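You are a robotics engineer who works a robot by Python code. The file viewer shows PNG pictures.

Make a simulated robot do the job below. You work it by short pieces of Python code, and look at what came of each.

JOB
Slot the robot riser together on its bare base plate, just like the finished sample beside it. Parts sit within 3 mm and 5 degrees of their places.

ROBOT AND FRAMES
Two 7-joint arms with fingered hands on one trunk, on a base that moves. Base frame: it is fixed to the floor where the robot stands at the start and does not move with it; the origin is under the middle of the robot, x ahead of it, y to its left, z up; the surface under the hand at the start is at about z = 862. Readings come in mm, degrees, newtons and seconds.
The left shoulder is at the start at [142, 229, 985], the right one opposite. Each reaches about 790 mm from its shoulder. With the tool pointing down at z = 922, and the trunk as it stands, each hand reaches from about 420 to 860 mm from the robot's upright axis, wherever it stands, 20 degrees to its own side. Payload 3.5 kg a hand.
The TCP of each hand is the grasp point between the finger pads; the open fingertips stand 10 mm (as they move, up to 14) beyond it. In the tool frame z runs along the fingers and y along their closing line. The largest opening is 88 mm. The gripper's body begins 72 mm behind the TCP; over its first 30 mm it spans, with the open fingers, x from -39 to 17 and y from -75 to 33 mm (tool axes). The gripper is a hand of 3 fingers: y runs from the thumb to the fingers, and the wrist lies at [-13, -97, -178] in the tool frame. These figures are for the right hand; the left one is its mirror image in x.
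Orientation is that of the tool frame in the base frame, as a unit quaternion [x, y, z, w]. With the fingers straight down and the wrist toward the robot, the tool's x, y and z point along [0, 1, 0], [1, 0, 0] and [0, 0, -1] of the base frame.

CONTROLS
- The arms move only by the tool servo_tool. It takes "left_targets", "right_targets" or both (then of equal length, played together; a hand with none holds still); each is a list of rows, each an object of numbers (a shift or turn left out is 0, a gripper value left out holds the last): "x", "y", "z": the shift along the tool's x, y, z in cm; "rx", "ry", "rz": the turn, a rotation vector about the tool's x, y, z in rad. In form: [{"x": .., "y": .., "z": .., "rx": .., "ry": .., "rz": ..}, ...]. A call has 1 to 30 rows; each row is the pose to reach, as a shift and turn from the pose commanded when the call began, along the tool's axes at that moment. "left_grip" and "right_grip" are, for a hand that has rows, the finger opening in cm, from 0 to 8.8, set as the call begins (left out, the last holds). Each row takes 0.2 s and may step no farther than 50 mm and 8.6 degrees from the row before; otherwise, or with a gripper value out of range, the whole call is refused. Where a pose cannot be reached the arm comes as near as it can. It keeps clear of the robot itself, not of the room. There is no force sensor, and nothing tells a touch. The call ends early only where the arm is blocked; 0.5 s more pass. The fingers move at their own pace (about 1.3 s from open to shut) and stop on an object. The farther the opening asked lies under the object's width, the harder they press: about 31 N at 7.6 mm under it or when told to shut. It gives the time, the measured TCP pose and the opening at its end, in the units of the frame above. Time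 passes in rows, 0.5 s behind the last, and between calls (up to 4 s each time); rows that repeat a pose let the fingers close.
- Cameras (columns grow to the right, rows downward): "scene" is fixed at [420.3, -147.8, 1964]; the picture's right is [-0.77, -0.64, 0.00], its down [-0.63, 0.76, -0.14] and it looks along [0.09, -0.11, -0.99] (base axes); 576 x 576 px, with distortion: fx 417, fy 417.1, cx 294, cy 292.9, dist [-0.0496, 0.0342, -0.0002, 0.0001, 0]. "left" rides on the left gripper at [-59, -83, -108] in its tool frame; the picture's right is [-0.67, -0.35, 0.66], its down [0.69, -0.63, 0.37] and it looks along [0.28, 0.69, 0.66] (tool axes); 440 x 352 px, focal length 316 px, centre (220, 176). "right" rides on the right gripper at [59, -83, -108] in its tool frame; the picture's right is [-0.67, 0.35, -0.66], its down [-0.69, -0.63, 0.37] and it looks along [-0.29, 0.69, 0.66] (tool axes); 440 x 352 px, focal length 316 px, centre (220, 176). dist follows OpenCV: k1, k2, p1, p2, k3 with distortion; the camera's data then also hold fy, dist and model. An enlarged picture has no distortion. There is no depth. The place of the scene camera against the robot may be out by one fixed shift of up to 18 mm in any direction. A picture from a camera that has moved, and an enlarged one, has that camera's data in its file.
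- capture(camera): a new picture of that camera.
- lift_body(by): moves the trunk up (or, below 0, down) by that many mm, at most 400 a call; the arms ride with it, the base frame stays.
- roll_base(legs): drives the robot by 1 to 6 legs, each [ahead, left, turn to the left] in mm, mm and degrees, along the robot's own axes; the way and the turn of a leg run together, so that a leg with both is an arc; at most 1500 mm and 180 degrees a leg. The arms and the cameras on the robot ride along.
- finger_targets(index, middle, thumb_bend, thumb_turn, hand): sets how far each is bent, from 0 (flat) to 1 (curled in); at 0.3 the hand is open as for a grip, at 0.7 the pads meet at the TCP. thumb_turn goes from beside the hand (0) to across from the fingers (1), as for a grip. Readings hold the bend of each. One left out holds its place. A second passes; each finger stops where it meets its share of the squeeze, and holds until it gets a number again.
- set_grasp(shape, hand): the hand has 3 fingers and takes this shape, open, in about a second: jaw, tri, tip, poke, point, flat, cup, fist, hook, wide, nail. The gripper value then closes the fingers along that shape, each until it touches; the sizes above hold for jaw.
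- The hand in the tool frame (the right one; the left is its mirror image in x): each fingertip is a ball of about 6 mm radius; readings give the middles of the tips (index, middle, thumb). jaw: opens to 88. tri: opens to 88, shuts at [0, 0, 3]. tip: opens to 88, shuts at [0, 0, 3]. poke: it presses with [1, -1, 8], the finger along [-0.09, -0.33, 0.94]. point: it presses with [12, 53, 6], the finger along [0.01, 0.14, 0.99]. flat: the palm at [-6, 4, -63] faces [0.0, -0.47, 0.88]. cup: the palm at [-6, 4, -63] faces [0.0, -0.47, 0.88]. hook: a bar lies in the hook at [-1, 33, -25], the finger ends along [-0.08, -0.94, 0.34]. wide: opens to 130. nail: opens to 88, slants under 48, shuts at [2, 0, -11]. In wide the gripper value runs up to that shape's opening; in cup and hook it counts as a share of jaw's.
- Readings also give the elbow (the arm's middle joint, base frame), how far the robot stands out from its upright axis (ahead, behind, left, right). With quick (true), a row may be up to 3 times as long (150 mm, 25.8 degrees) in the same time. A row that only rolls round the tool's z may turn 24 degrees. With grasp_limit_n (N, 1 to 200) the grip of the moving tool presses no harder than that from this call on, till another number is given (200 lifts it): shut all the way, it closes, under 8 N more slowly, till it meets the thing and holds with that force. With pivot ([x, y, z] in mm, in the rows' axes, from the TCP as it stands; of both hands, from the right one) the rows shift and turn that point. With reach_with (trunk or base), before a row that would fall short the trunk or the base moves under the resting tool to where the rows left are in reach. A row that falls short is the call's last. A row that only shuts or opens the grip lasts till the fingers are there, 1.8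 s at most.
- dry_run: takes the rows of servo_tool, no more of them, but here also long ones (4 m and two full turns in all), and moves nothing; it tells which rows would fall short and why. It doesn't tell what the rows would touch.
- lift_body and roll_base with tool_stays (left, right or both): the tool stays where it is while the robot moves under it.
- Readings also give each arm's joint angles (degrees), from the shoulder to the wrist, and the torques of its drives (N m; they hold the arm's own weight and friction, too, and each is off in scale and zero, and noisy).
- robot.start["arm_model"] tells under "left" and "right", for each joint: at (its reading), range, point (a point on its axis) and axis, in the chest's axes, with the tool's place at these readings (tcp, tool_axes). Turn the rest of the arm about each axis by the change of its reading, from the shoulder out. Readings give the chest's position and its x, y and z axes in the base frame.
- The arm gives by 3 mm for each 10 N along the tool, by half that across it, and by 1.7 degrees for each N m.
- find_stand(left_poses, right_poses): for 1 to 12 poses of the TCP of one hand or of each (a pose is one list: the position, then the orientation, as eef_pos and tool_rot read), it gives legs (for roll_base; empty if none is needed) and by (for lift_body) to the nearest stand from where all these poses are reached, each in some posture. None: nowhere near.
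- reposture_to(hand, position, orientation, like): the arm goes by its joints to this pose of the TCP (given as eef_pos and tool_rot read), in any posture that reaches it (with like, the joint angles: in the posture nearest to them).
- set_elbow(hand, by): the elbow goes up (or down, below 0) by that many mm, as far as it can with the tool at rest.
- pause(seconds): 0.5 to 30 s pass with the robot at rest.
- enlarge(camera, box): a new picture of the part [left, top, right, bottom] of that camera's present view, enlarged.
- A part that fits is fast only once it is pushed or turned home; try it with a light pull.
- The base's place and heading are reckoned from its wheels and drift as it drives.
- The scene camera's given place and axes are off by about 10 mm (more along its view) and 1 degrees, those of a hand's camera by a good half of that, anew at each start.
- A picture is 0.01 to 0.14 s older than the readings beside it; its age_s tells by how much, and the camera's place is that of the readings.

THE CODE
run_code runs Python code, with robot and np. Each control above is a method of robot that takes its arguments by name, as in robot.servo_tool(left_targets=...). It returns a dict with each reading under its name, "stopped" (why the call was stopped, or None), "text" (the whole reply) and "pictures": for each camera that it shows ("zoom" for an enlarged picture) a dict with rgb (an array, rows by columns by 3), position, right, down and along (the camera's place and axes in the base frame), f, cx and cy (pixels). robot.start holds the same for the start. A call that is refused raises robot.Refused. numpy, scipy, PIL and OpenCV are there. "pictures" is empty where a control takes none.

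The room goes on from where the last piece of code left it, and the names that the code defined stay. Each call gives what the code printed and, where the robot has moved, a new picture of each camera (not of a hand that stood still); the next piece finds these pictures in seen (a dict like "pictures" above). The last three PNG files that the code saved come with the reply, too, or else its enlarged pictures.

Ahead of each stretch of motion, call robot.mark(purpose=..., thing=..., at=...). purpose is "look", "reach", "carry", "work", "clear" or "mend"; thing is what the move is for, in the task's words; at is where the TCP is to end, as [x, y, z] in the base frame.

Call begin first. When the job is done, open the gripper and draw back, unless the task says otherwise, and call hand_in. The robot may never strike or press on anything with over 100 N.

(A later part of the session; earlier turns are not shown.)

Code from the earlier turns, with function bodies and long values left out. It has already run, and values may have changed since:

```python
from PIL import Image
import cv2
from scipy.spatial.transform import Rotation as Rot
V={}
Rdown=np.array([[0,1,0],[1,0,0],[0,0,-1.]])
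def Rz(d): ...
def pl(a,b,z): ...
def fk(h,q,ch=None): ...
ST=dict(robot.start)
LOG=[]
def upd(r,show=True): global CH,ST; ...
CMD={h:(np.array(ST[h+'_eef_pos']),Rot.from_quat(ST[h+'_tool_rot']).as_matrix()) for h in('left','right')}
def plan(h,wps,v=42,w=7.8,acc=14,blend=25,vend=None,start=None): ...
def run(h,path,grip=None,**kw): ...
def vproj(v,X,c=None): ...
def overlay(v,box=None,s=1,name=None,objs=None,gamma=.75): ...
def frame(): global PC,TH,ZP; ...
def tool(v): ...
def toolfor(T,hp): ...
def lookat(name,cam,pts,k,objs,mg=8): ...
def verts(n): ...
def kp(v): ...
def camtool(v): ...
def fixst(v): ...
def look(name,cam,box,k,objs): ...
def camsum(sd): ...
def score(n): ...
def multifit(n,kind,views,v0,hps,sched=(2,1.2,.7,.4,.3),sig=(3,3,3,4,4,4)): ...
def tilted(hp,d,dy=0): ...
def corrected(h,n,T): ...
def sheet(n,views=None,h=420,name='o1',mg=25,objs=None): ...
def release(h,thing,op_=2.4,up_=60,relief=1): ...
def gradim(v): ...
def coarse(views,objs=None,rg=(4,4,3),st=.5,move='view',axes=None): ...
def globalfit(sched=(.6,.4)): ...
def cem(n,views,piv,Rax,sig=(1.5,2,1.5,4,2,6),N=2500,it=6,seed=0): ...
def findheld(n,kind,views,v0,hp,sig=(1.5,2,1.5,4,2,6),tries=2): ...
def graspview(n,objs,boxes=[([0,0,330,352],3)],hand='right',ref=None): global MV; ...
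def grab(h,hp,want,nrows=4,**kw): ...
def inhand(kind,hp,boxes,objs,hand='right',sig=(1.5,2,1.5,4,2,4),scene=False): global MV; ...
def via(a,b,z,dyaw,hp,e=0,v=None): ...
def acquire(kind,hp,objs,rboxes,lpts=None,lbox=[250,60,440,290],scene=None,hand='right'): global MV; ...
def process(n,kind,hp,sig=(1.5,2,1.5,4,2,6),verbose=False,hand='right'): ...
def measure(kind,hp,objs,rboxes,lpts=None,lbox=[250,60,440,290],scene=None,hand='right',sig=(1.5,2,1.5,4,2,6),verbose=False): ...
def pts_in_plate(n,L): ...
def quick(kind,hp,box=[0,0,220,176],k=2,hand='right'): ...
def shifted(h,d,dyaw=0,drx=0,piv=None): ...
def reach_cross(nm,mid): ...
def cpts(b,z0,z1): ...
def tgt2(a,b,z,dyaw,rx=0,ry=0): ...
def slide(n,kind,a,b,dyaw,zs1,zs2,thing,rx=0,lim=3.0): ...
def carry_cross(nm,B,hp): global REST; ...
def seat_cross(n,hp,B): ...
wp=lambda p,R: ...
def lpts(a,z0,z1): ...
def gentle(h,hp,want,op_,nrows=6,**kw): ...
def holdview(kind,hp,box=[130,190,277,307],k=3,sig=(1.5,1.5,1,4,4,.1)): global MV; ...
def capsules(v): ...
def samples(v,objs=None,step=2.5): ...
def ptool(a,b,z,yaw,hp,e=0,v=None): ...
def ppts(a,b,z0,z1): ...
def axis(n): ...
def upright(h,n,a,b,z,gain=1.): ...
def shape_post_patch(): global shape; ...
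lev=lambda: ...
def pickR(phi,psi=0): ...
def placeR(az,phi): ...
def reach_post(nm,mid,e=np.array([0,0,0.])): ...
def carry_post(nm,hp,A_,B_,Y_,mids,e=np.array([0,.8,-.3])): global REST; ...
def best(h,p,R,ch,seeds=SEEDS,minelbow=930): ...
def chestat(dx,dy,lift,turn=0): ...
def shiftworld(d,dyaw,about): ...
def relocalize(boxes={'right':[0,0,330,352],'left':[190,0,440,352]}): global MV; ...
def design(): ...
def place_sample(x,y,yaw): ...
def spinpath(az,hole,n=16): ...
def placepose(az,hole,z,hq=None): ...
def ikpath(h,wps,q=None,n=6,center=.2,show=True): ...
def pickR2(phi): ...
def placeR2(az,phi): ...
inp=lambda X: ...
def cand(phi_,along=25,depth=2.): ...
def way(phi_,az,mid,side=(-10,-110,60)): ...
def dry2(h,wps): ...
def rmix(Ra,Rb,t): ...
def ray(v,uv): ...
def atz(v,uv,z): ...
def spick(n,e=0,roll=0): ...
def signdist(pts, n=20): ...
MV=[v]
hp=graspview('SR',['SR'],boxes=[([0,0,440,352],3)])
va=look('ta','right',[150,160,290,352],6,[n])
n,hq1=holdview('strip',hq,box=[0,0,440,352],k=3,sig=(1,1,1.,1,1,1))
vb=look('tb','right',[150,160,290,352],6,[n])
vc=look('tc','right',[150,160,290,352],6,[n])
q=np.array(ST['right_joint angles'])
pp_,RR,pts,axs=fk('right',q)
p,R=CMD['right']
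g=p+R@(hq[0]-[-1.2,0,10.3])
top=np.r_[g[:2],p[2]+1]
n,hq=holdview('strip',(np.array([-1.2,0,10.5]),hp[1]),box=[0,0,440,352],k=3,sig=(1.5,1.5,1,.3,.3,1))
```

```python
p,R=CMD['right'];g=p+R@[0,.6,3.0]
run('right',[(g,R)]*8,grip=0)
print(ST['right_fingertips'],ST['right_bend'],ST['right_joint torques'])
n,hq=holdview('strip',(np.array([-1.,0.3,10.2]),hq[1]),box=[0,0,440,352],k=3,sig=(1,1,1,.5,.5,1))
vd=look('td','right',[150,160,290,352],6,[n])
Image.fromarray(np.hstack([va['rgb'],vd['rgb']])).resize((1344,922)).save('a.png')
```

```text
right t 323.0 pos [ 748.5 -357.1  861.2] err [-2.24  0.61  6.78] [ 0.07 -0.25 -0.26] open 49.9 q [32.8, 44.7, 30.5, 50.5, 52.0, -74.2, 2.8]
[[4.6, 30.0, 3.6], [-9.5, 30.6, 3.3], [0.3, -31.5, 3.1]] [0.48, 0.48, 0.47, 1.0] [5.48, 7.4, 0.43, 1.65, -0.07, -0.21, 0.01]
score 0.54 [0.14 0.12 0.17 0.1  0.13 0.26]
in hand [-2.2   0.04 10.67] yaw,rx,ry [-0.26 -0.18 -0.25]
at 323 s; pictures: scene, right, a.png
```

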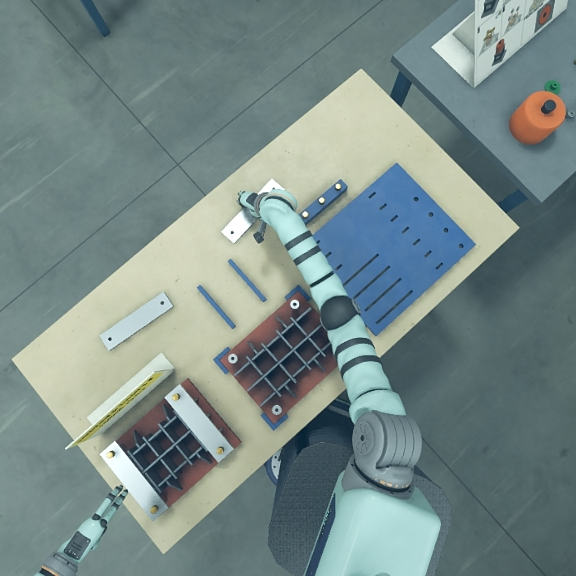

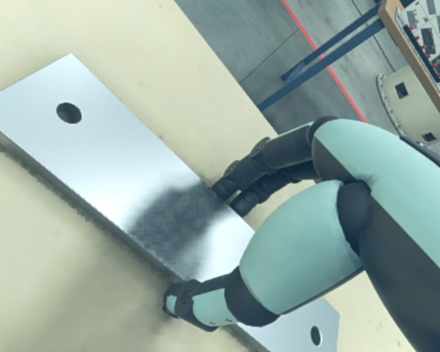

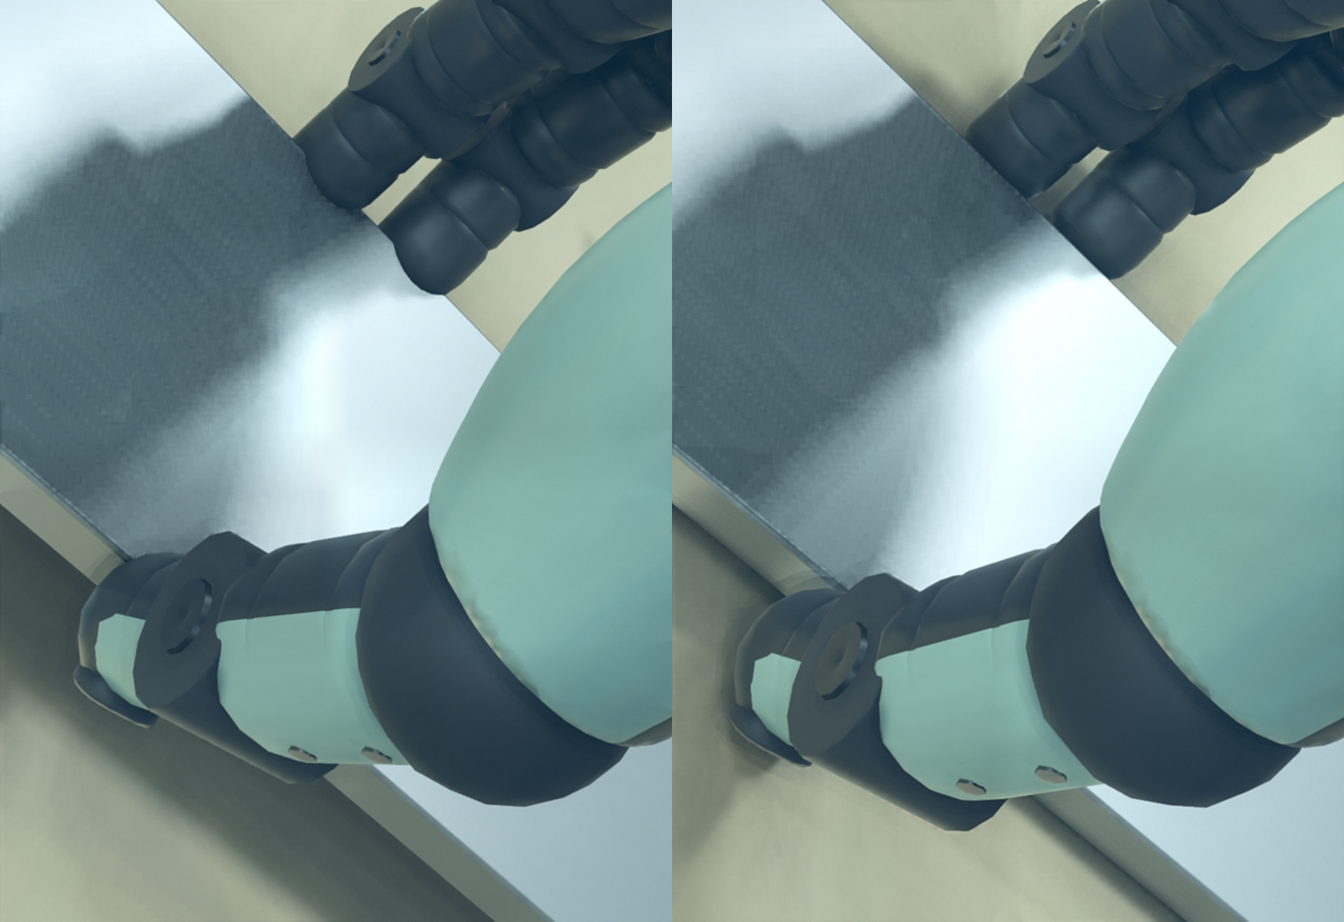

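```python
p,R=CMD['right']
run('right',[(p+[0,0,2],R)]+[(p+[0,0,3.2],R)]*5)
print(ST['right_fingertips'],ST['right_bend'],ST['right_joint torques'])
n,hq=holdview('strip',hq,box=[0,0,440,352],k=3,sig=(1,1,1,.5,.5,1))
ve=look('te','right',[150,160,290,352],6,[n])
Image.fromarray(np.hstack([va['rgb'],ve['rgb']])).resize((1344,922)).save('a.png')
```

```text
right t 324.3 pos [ 748.2 -356.8  861.1] err [-2.54  0.91  3.48] [ 0.08 -0.08 -0.1 ] open 37.1 q [32.4, 44.6, 30.7, 51.2, 52.2, -74.5, 2.9]
[[3.7, 28.7, 2.7], [-9.5, 28.6, 3.1], [0.2, -27.7, 1.3]] [0.5, 0.5, 0.55, 1.0] [5.52, 8.8, 1.25, 2.76, -0.28, 0.18, -0.02]
score 0.54 [0.14 0.12 0.17 0.1  0.13 0.27]
in hand [-2.49  0.33 10.56] yaw,rx,ry [-0.43 -0.18 -0.2 ]
at 324 s; pictures: scene, right, a.png
```

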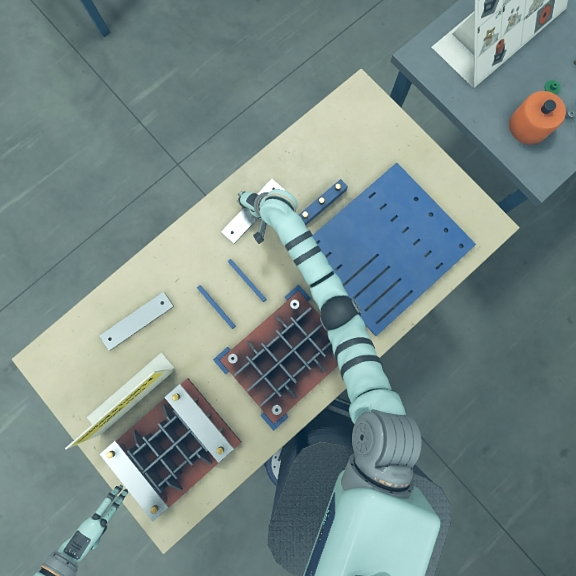

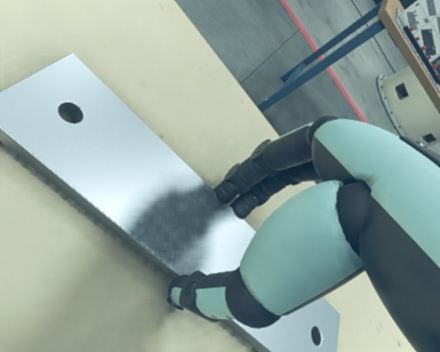

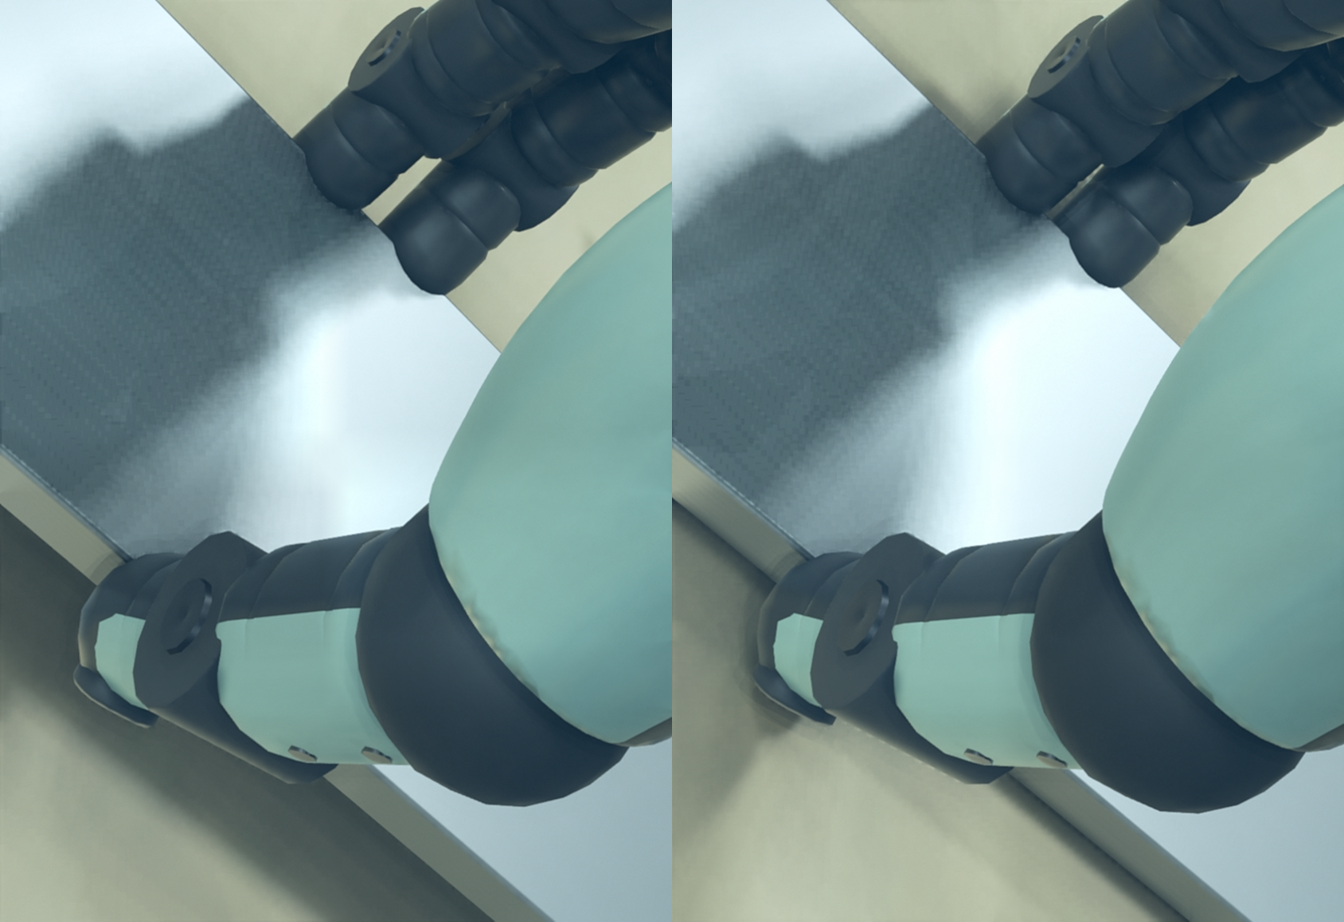

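```python
p,R=CMD['right']
robot.mark(purpose='carry',thing='right strip',at=pl(0,-105,ZP+60.4).tolist())
run('right',plan('right',[(p+[0,0,14],R,6)]))
print(ST['right_fingertips'],ST['right_bend'],ST['right_joint torques'])
n,hq=holdview('strip',hq,box=[0,0,440,352],k=3,sig=(1,1,1,1,1,1))
ve=look('te','right',[150,160,290,352],6,[n])
Image.fromarray(np.hstack([va['rgb'],ve['rgb']])).resize((1344,922)).save('a.png')
```

```text
right t 325.4 pos [ 750.1 -355.4  873.3] err [-0.64  2.31  1.68] [ 0.08  0.08 -0.26] open 37.0 q [32.7, 45.1, 30.9, 53.1, 52.7, -77.5, 5.1]
[[3.5, 27.8, 2.8], [-9.6, 28.3, 2.5], [0.2, -27.7, 1.3]] [0.5, 0.5, 0.55, 1.0] [8.8, 11.58, 1.82, 4.5, 0.36, 1.35, 0.03]
score 0.57 [0.14 0.11 0.17 0.1  0.13 0.26]
in hand [-2.43  0.19 11.1 ] yaw,rx,ry [-1.18  1.34 -0.23]
at 325 s; pictures: scene, right, a.png
```

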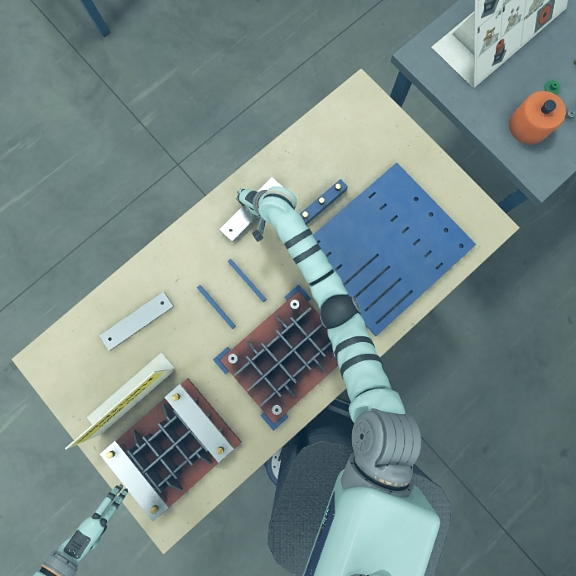

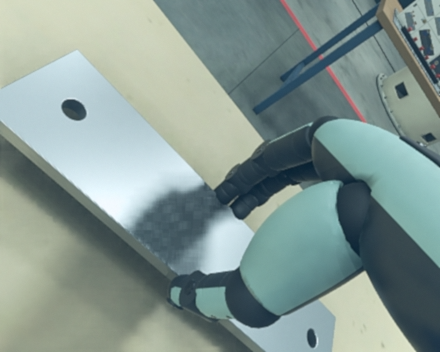

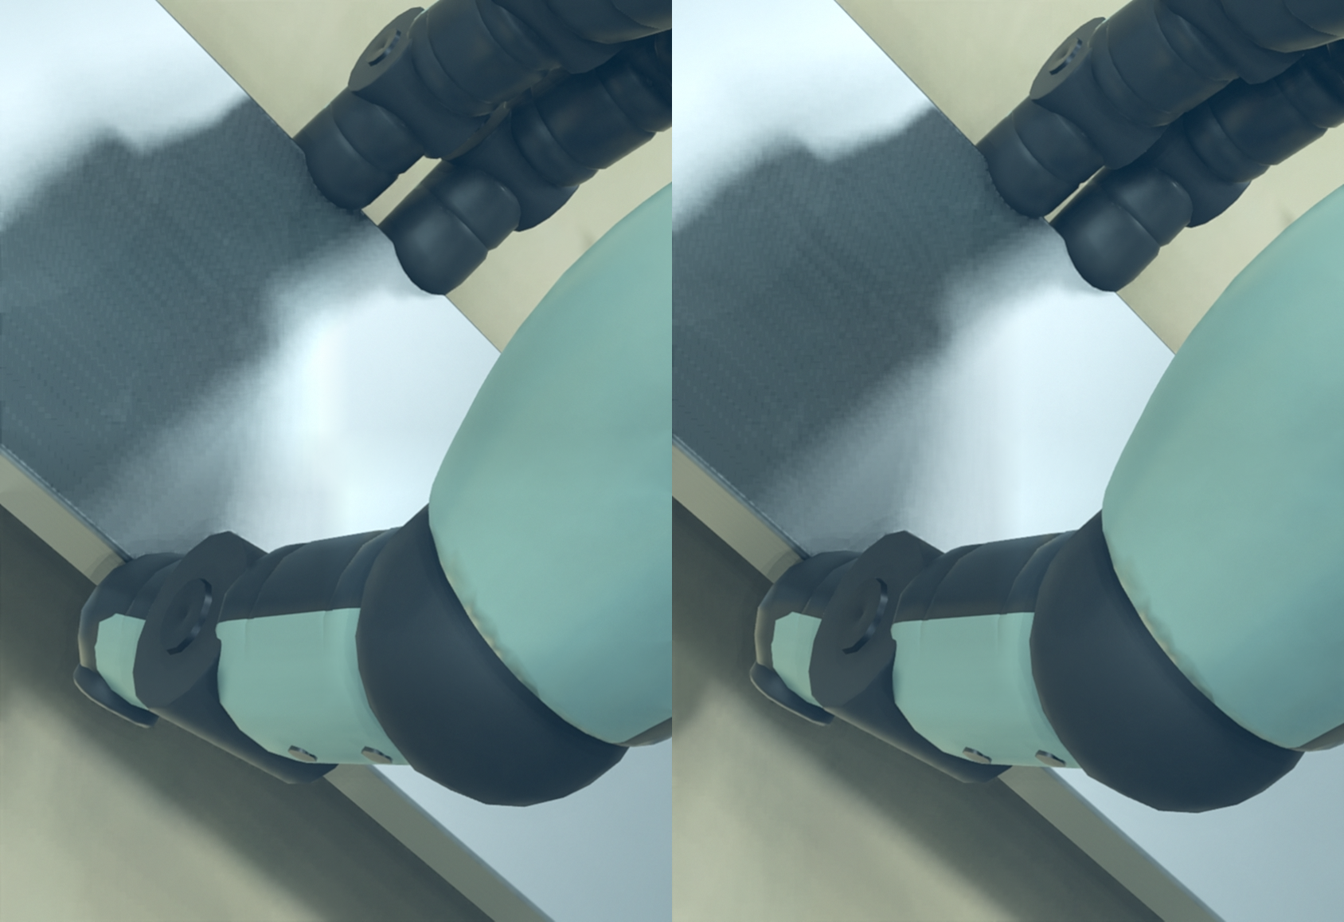

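```python
for i in range(2):
    upd(robot.pause(seconds=1.5))
    n,hq=holdview('strip',hq,box=[0,0,440,352],k=3,sig=(.5,.5,.5,1,1,.5))
    print(ST['clock'],ST['right_fingertips'],ST['right_bend'],ST['right_opening'])
vf=look('tf','right',[150,160,290,352],6,[n])
Image.fromarray(np.hstack([ve['rgb'],vf['rgb']])).resize((1344,922)).save('a.png')
```

```text
score 0.57 [0.14 0.11 0.17 0.1  0.13 0.25]
in hand [-2.69  0.15 11.14] yaw,rx,ry [-0.63  1.53 -0.26]
326.9 [[3.5, 27.8, 2.8], [-9.5, 29.2, 3.8], [-2.0, -28.0, 3.3]] [0.5, 0.5, 0.55, 1.0] 36.4
score 0.54 [0.14 0.1  0.18 0.1  0.13 0.28]
in hand [-3.94  0.34 11.08] yaw,rx,ry [2.07 1.69 0.06]
328.4 [[3.5, 27.8, 2.8], [-9.5, 29.2, 3.8], [-2.9, -28.4, 2.0]] [0.5, 0.49, 0.6, 1.0] 36.4
at 328 s; pictures: scene, a.png
```

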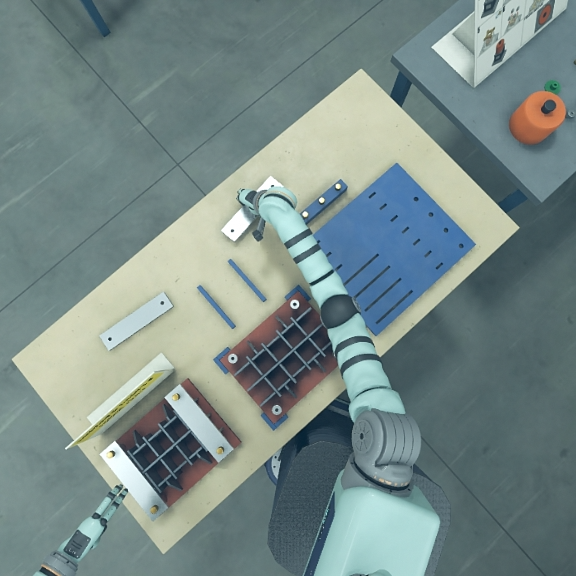

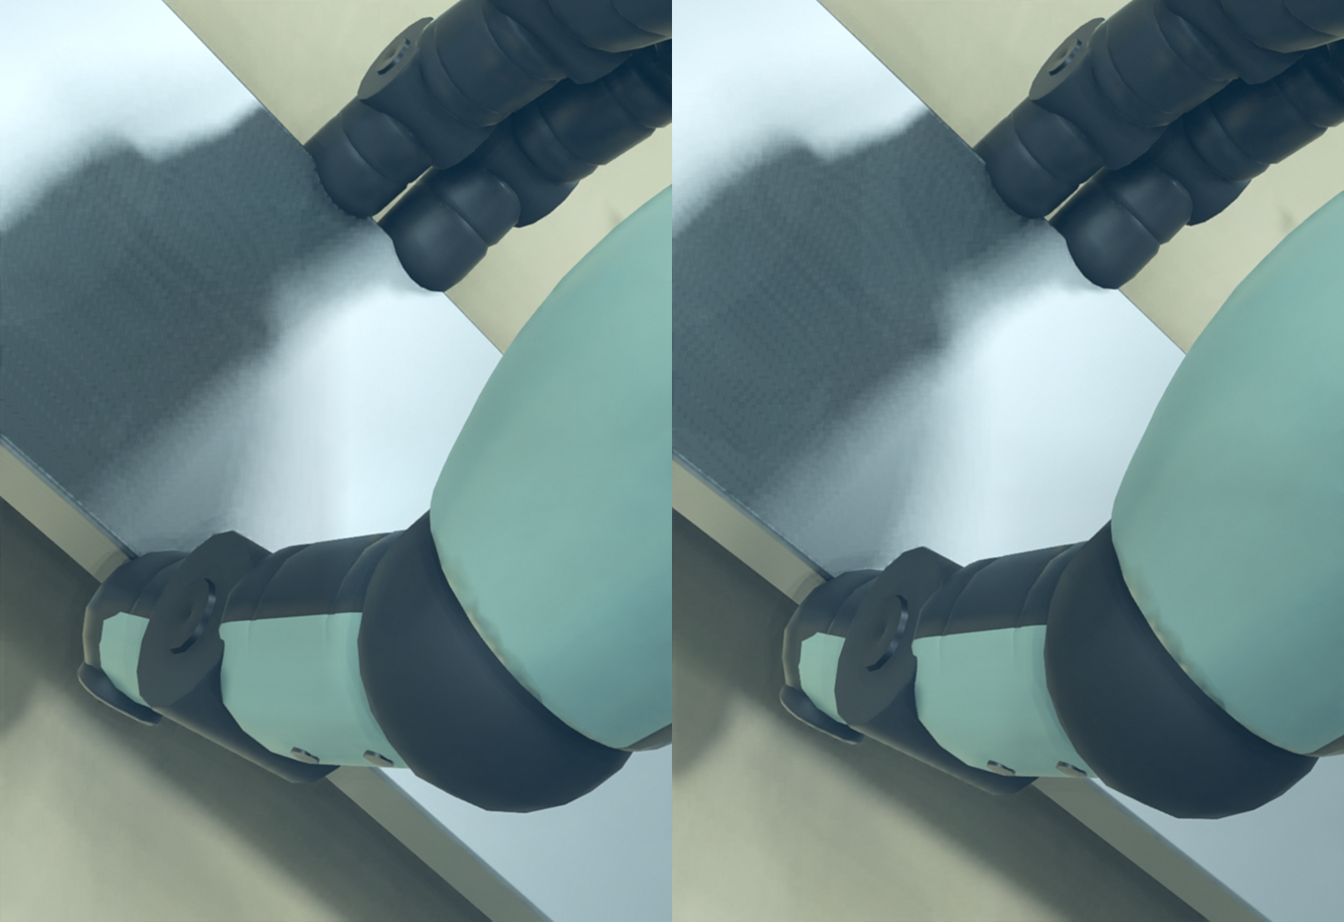

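```python
p,R=CMD['right']
robot.mark(purpose='mend',thing='right strip',at=(p-[0,0,14]).tolist())
run('right',plan('right',[(p-[0,0,14],R,7)]))
run('right',[CMD['right']]*7,grip=4.2,grasp_limit_n=20)
print(ST['right_fingertips'],ST['right_bend'],ST['right_joint torques'])
n,hq=holdview('strip',(np.array([-3,.3,10.5]),hq[1]),box=[0,0,440,352],k=3,sig=(1.5,1,1,1.5,1,2))
vg=look('tg','right',[150,160,290,352],6,[n])
Image.fromarray(np.hstack([ve['rgb'],vg['rgb']])).resize((1344,922)).save('a.png')
```

```text
right t 329.4 pos [ 751.3 -357.7  859.2] err [0.56 0.01 1.58] [ 0.    0.   -0.26] open 36.2 q [32.8, 44.8, 30.5, 50.9, 52.1, -74.5, 3.1]
right t 331.5 pos [ 750.  -357.3  858.7] err [-0.74  0.41  1.08] [ 0.    0.   -0.26] open 44.6 q [32.8, 44.8, 30.4, 50.6, 52.1, -74.3, 3.0]
[[5.2, 29.2, 3.2], [-8.6, 30.2, 2.6], [-1.7, -27.7, 1.9]] [0.49, 0.48, 0.51, 1.0] [6.77, 8.63, 1.1, 3.32, 0.28, 0.67, 0.01]
score 0.53 [0.14 0.11 0.18 0.1  0.13 0.28]
in hand [-3.33  0.68 10.87] yaw,rx,ry [ 2.61 -0.15 -0.24]
at 331 s; pictures: scene, right, a.png
```

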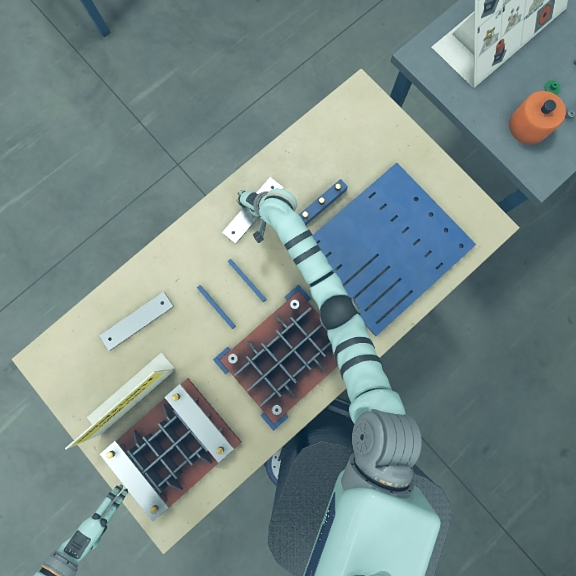

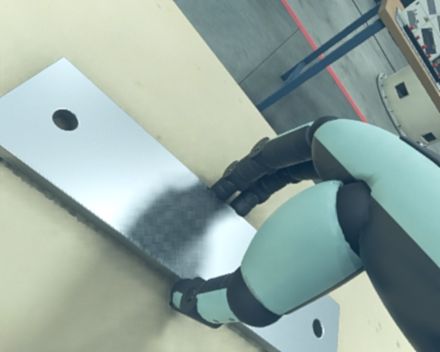

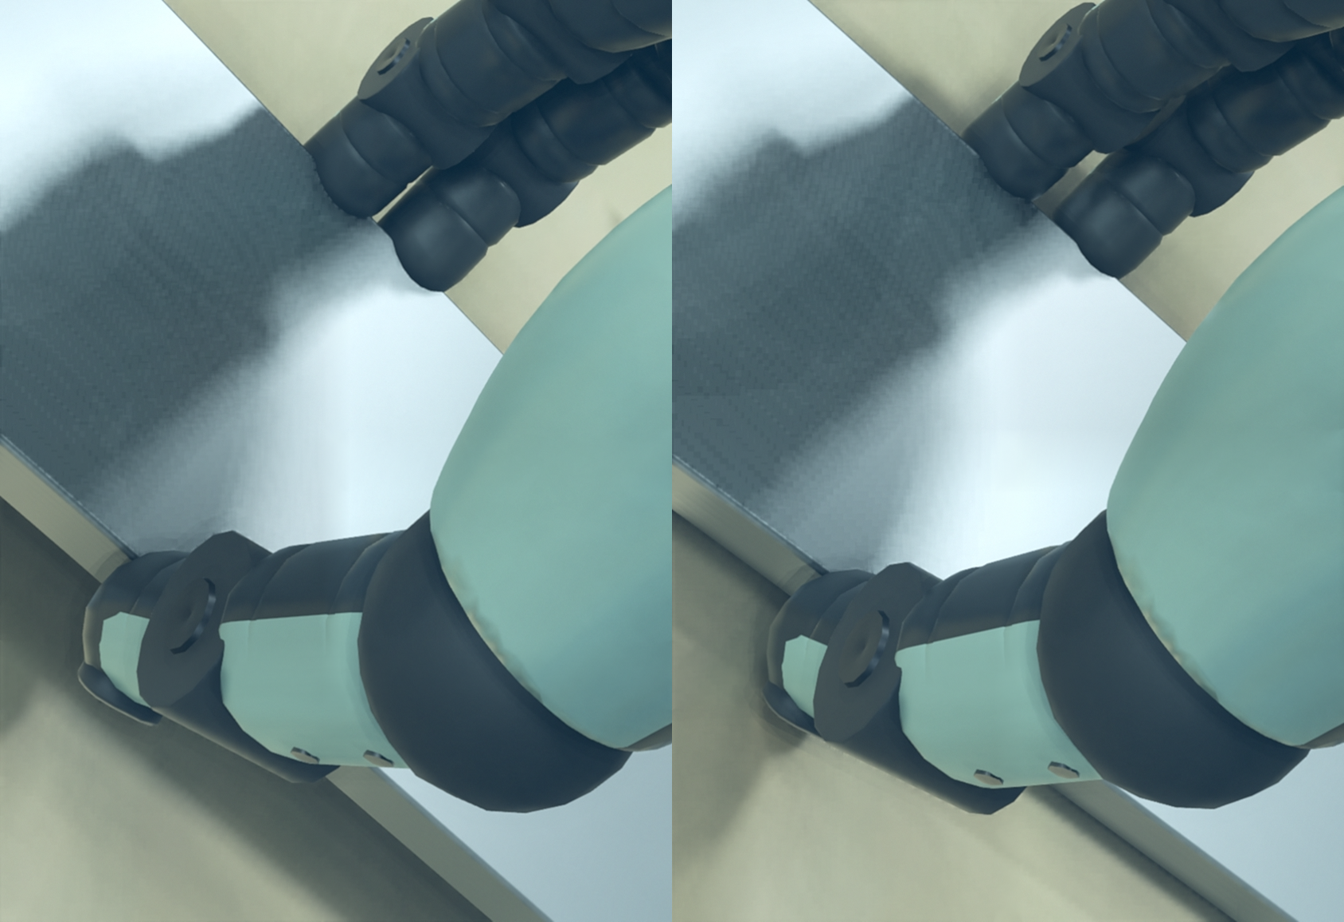

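```python
p,R=CMD['right']
robot.mark(purpose='carry',thing='right strip',at=pl(0,-105,ZP+60.4).tolist())
run('right',plan('right',[(p+[0,0,14],R,6)]))
print(ST['right_fingertips'],ST['right_bend'],ST['right_joint torques'])
n,hq=holdview('strip',hq,box=[0,0,440,352],k=3,sig=(1,1,1,1.5,1,1))
upd(robot.pause(seconds=1.5))
n,hq=holdview('strip',hq,box=[0,0,440,352],k=3,sig=(.5,.5,.5,1,1,.5))
print(ST['clock'],ST['right_fingertips'],ST['right_bend'],ST['right_opening'])
vh=look('th','right',[150,160,290,352],6,[n])
Image.fromarray(np.hstack([vg['rgb'],vh['rgb']])).resize((1344,922)).save('a.png')
```

```text
right t 332.6 pos [ 750.4 -357.1  874.2] err [-0.34  0.61  2.58] [ 0.    0.   -0.26] open 38.7 q [33.1, 45.3, 30.6, 52.5, 52.6, -77.1, 4.9]
[[5.2, 26.3, 3.2], [-9.1, 26.8, 2.5], [0.6, -25.7, 3.3]] [0.51, 0.51, 0.54, 1.0] [6.89, 9.16, 1.2, 3.36, 0.14, 0.35, 0.07]
score 0.28 [0.25 0.15 0.32 0.18 0.22 0.53]
in hand [-4.59 -1.78 15.83] yaw,rx,ry [ 2.89 -4.01 -0.03]
score 0.32 [0.2  0.16 0.28 0.14 0.25 0.43]
in hand [-4.34 -1.69 18.39] yaw,rx,ry [ 1.55 -3.75 -0.55]
334.1 [[5.2, 26.3, 3.2], [-9.1, 26.8, 2.5], [0.0, -26.5, 3.6]] [0.5, 0.51, 0.52, 1.0] 40.4
at 334 s; pictures: scene, right, a.png
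```

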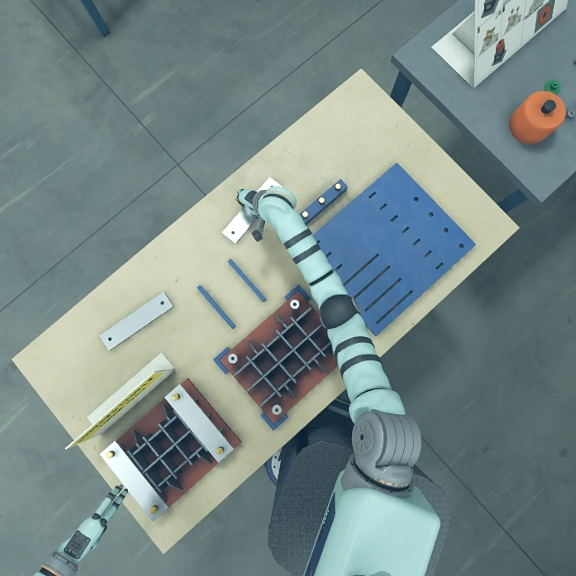

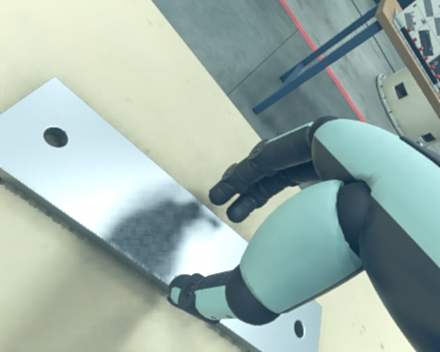

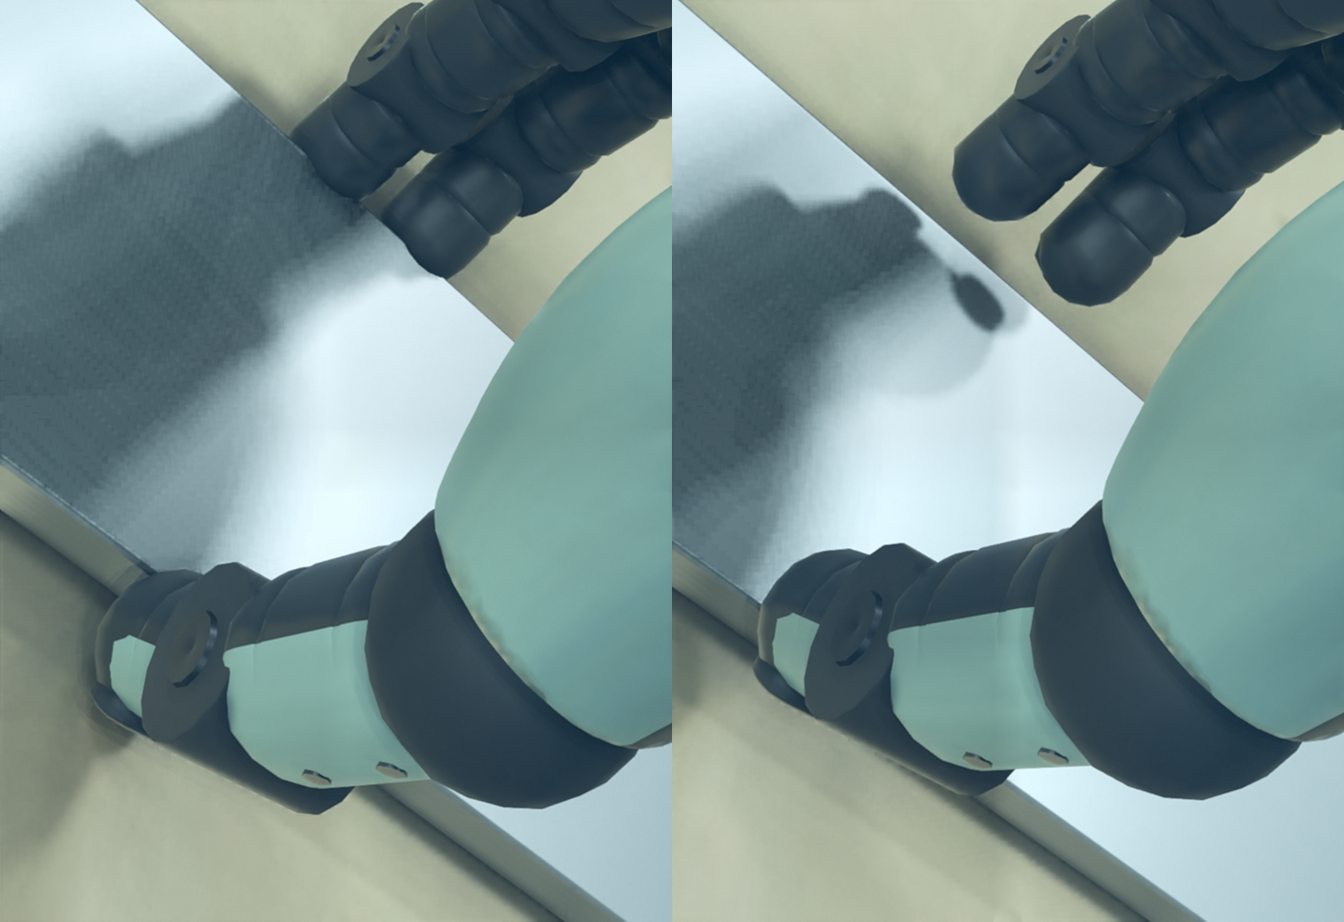

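```python
n,hq=holdview('strip',(np.array([-3.5,.5,25.5]),Rdown.T@Rz(2.6)),box=[0,0,440,352],k=3,sig=(2,2,1.5,.3,.3,1.5))
assert hq[0][2]>22
p,R=CMD['right'];yaw=Rot.from_matrix(Rdown@hq[1]).as_euler('ZXY',degrees=True)[0];R2=Rz(yaw)@R
g=p+R@hq[0]-R2@[-1.3,0,10.3]
robot.mark(purpose='mend',thing='right strip',at=g.tolist())
top=np.r_[g[:2],p[2]]
run('right',[(top,R2)]*2+plan('right',[(g,R2,9)],start=(top,R2)),grip=5.8,grasp_limit_n=27)
n,hq=holdview('strip',(np.array([-1.3,0,10.7]),Rdown.T),box=[0,0,440,352],k=3,sig=(1.5,1.5,1,.3,.3,1))
print(ST['right_fingertips'],ST['right_joint torques'])
Image.fromarray(overlay(MV[0],[0,0,1320,1056],.8,objs=[n])).save('a.png')
```

```text
score 0.56 [0.14 0.1  0.2  0.1  0.14 0.3 ]
in hand [-4.02  0.69 24.57] yaw,rx,ry [ 2.93 -0.17 -0.26]
right t 335.3 pos [ 749.7 -359.1  860.3] err [-1.51  1.37  2.96] [ 0.    0.   -0.02] open 57.1 q [33.6, 45.8, 30.6, 48.0, 54.7, -74.1, -2.1]
score 0.54 [0.13 0.12 0.17 0.11 0.13 0.26]
in hand [-0.2   1.03 10.75] yaw,rx,ry [-0.17 -0.19 -0.31]
[[5.0, 34.0, 4.4], [-9.3, 35.2, 3.1], [-0.4, -34.9, 3.3]] [6.01, 8.15, 0.87, 2.94, 0.1, 0.15, 0.06]
at 335 s; pictures: scene, right, a.png
```

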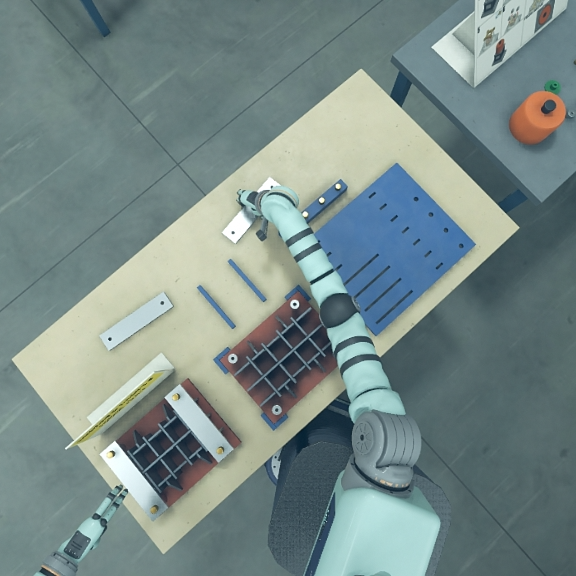

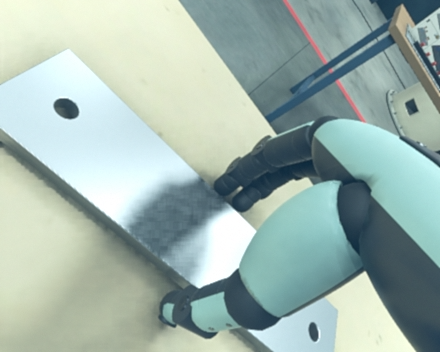

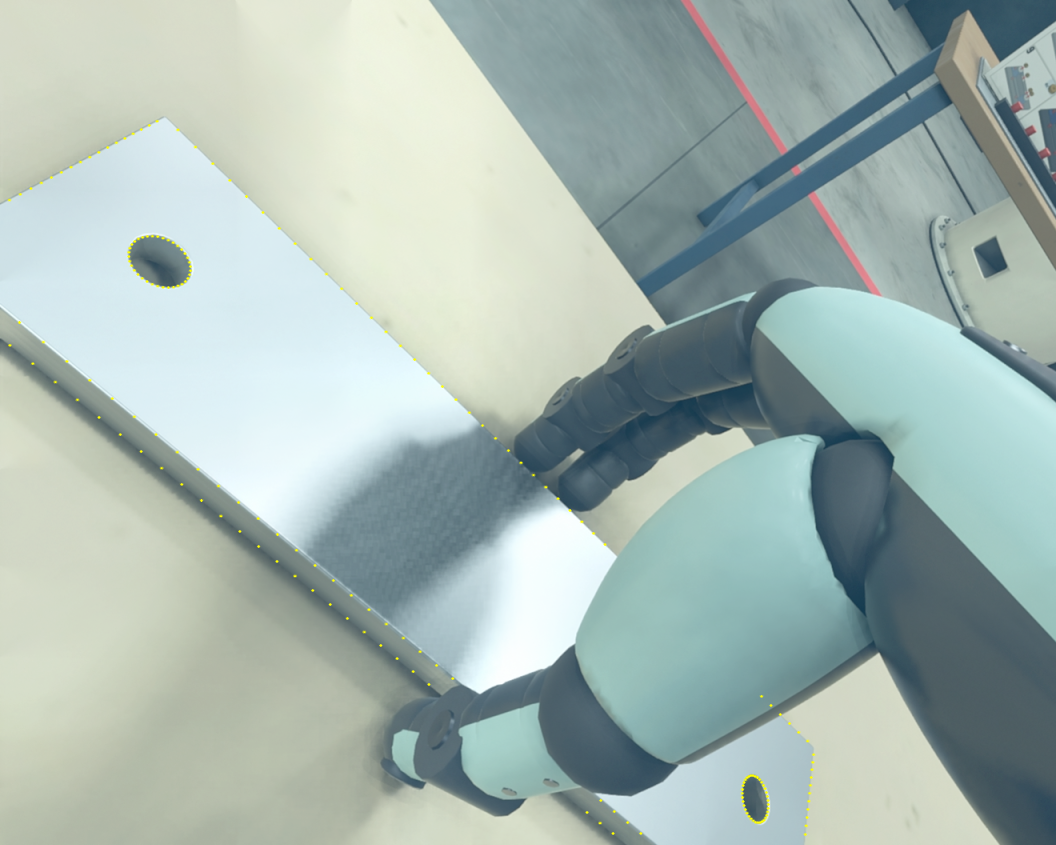

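```python
p,R=CMD['right'];p=p+R@[0.5,.7,-.3]
run('right',[(p,R)]*6,grip=0,grasp_limit_n=27)
print(ST['right_fingertips'],ST['right_bend'],ST['right_joint torques'])
n,hq=holdview('strip',hq,box=[0,0,440,352],k=3,sig=(1,1,1,.5,.5,1))
if ST['right_opening']<41:
    robot.mark(purpose='carry',thing='right strip',at=pl(0,-105,ZP+61).tolist())
    run('right',plan('right',[(p+[0,0,13],R,6)]))
    print(ST['right_fingertips'],ST['right_bend'],ST['right_joint torques'])
    n,hq=holdview('strip',hq,box=[0,0,440,352],k=3,sig=(1,1,1,1.5,1,1))
vh=look('th','right',[150,160,290,352],6,[n])
Image.fromarray(np.hstack([ve['rgb'],vh['rgb']])).resize((1344,922)).save('a.png')
```

```text
right t 336.8 pos [ 751.1 -358.3  861.4] err [-0.82  1.67  3.76] [ 0.08  0.08 -0.02] open 38.6 q [34.0, 45.8, 30.4, 47.7, 54.5, -74.0, -1.9]
[[5.6, 27.9, 2.1], [-8.6, 27.6, 2.9], [0.8, -28.0, 3.0]] [0.5, 0.5, 0.55, 1.0] [6.77, 8.45, 0.75, 2.96, 0.25, 0.09, 0.06]
score 0.54 [0.14 0.12 0.18 0.1  0.14 0.28]
in hand [-1.46 -0.26 10.74] yaw,rx,ry [-0.15 -0.25 -0.41]
right t 337.9 pos [ 750.3 -358.1  871.9] err [-1.62  1.87  1.26] [ 0.08  0.08 -0.02] open 15.4 q [33.7, 46.2, 30.7, 49.9, 55.1, -76.7, 0.0]
[[4.5, 11.4, 1.9], [-8.8, 11.9, 1.5], [1.0, -3.0, -1.0]] [0.68, 0.66, 0.65, 1.0] [6.94, 9.24, 1.22, 3.0, 0.19, 0.49, 0.01]
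score 0.2 [0.41 0.37 0.57 0.35 0.49 0.76]
in hand [-1.21  0.32 12.19] yaw,rx,ry [-0.99 -1.24 -0.18]
at 338 s; pictures: scene, right, a.png
```

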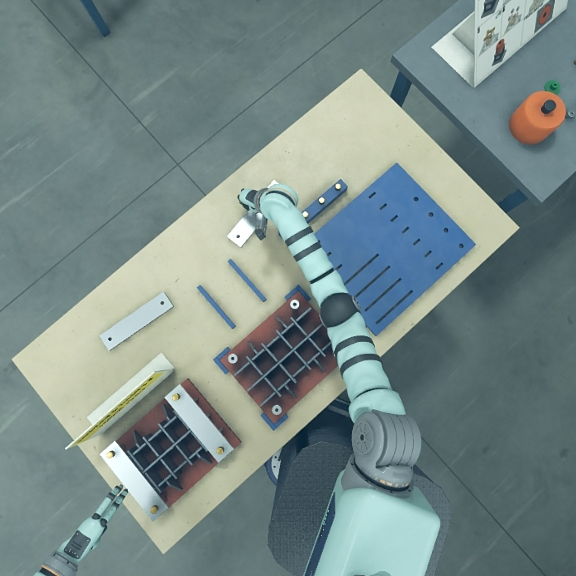

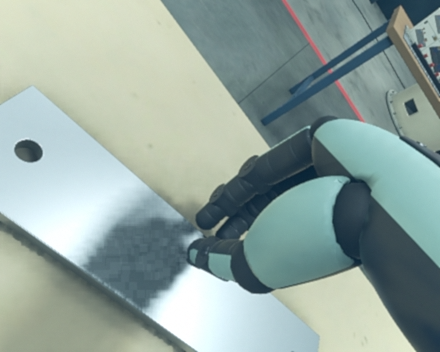

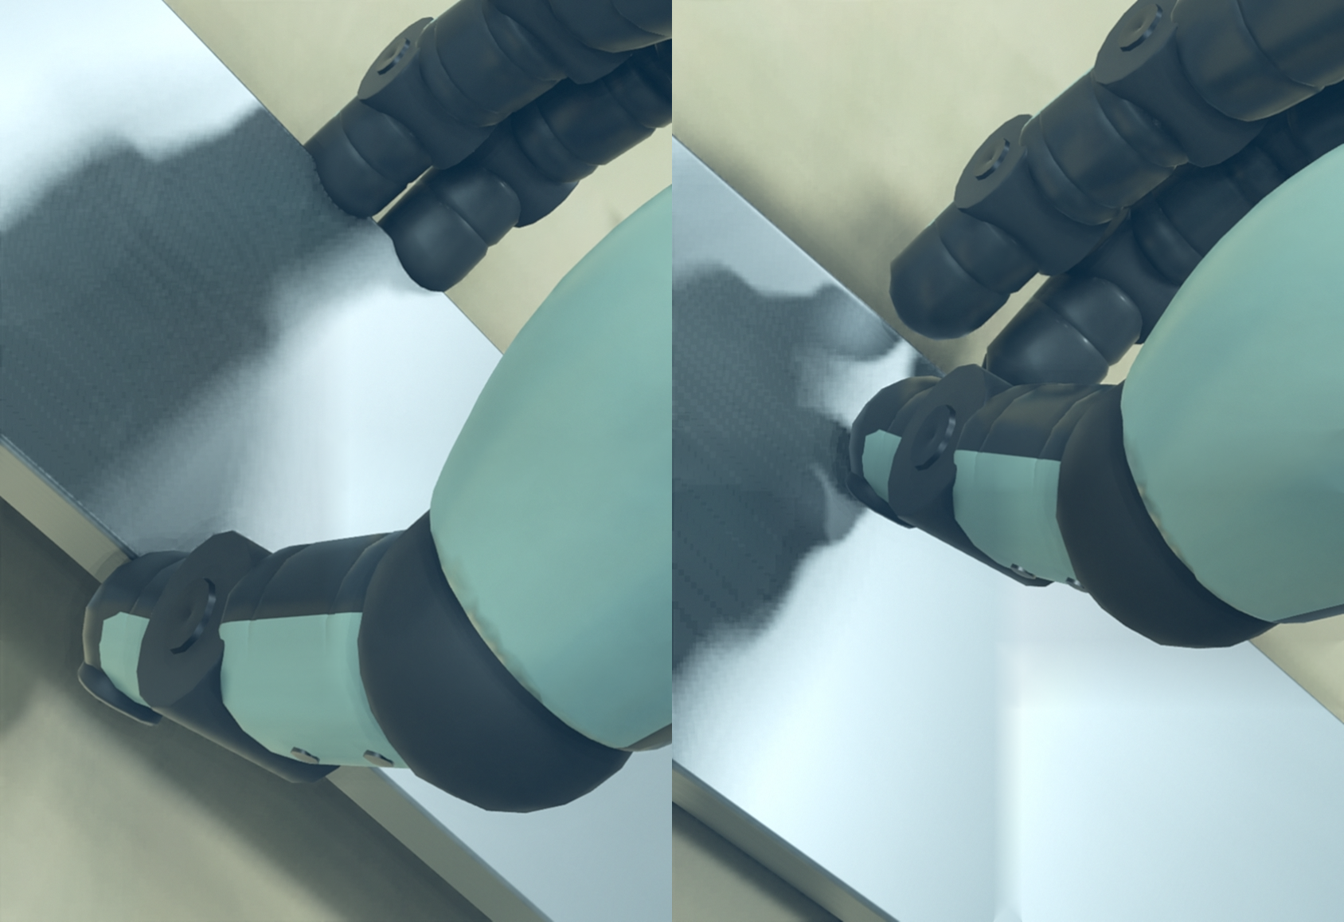

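```python
n,hq=holdview('strip',(np.array([-1.3,-17,23.]),Rdown.T),box=[0,0,440,352],k=3,sig=(3,4,1.5,.3,.3,2.5))
hS=hq
im0=overlay(MV[0],[0,0,1320,1056],.6,objs=[n]);Image.fromarray(im0).save('c.png')
print([k for k in V if k.startswith('s10')],[ (k,V[k]['st']['clock']) for k in ('ta','td','te','tg','th') ])
v=V['s106'];rv=V['r106_0'];pt,Rt_=tool(rv);tips=np.array(rv['st']['right_fingertips']) if 'right_fingertips' in rv['st'] else None;print(tips)
# rectify the scene picture on the tool's y-z plane through each tip
def rect(v,pt,Rt_,x,yr,zr,s=16):
    Y,Z=np.meshgrid(np.arange(yr[0],yr[1],1/s),np.arange(zr[0],zr[1],1/s));X=np.stack([np.full_like(Y,x),Y,Z],-1).reshape(-1,3)@Rt_.T+pt
    uv=vproj(v,X)[0].reshape(*Y.shape,2).astype(np.float32)-.5;im=cv2.remap(v['rgb'],uv[...,0],uv[...,1],cv2.INTER_CUBIC)
    im=np.ascontiguousarray((255*(im/255.)**.7).astype(np.uint8))
    for z in range(int(zr[0]),int(zr[1])):
        if z%5==0:
            for y in range(int(yr[0]),int(yr[1])):
                if y%5==0: cv2.circle(im,(int((y-yr[0])*s),int((z-zr[0])*s)),3 if (y%10==0 and z==0) else 1,(255,255,0),-1)
    return im
a=rect(v,pt,Rt_,0,(-40,0),(-30,15));b=rect(v,pt,Rt_,-9,(0,45),(-30,15))
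Image.fromarray(np.hstack([a,b])).save('a.png')
v=V['td'];pt,Rt_=tool(v);print(v['st']['right_fingertips'])
a=rect(v,pt,Rt_,0.3,(-50,-15),(-25,20));b=rect(v,pt,Rt_,5,(15,55),(-25,20))
Image.fromarray(np.hstack([a,b])).save('b.png')
```

```text
score 0.59 [0.19 0.14 0.36 0.11 0.16 0.49]
in hand [ -2.12 -16.11  23.08] yaw,rx,ry [ 0.71 -0.24 -0.59]
['s101', 's105', 's106', 's107', 's108a', 's109a'] [('ta', 316.7), ('td', 323.0), ('te', 325.4), ('tg', 331.5), ('th', 337.9)]
[[  5.7  13.7   2. ]
 [ -8.5  13.4   3.3]
 [ -0.1 -16.6   3.3]]
[[4.6, 30.0, 3.6], [-9.5, 30.6, 3.3], [0.3, -31.5, 3.1]]
at 338 s; pictures: c.png, a.png, b.png
```

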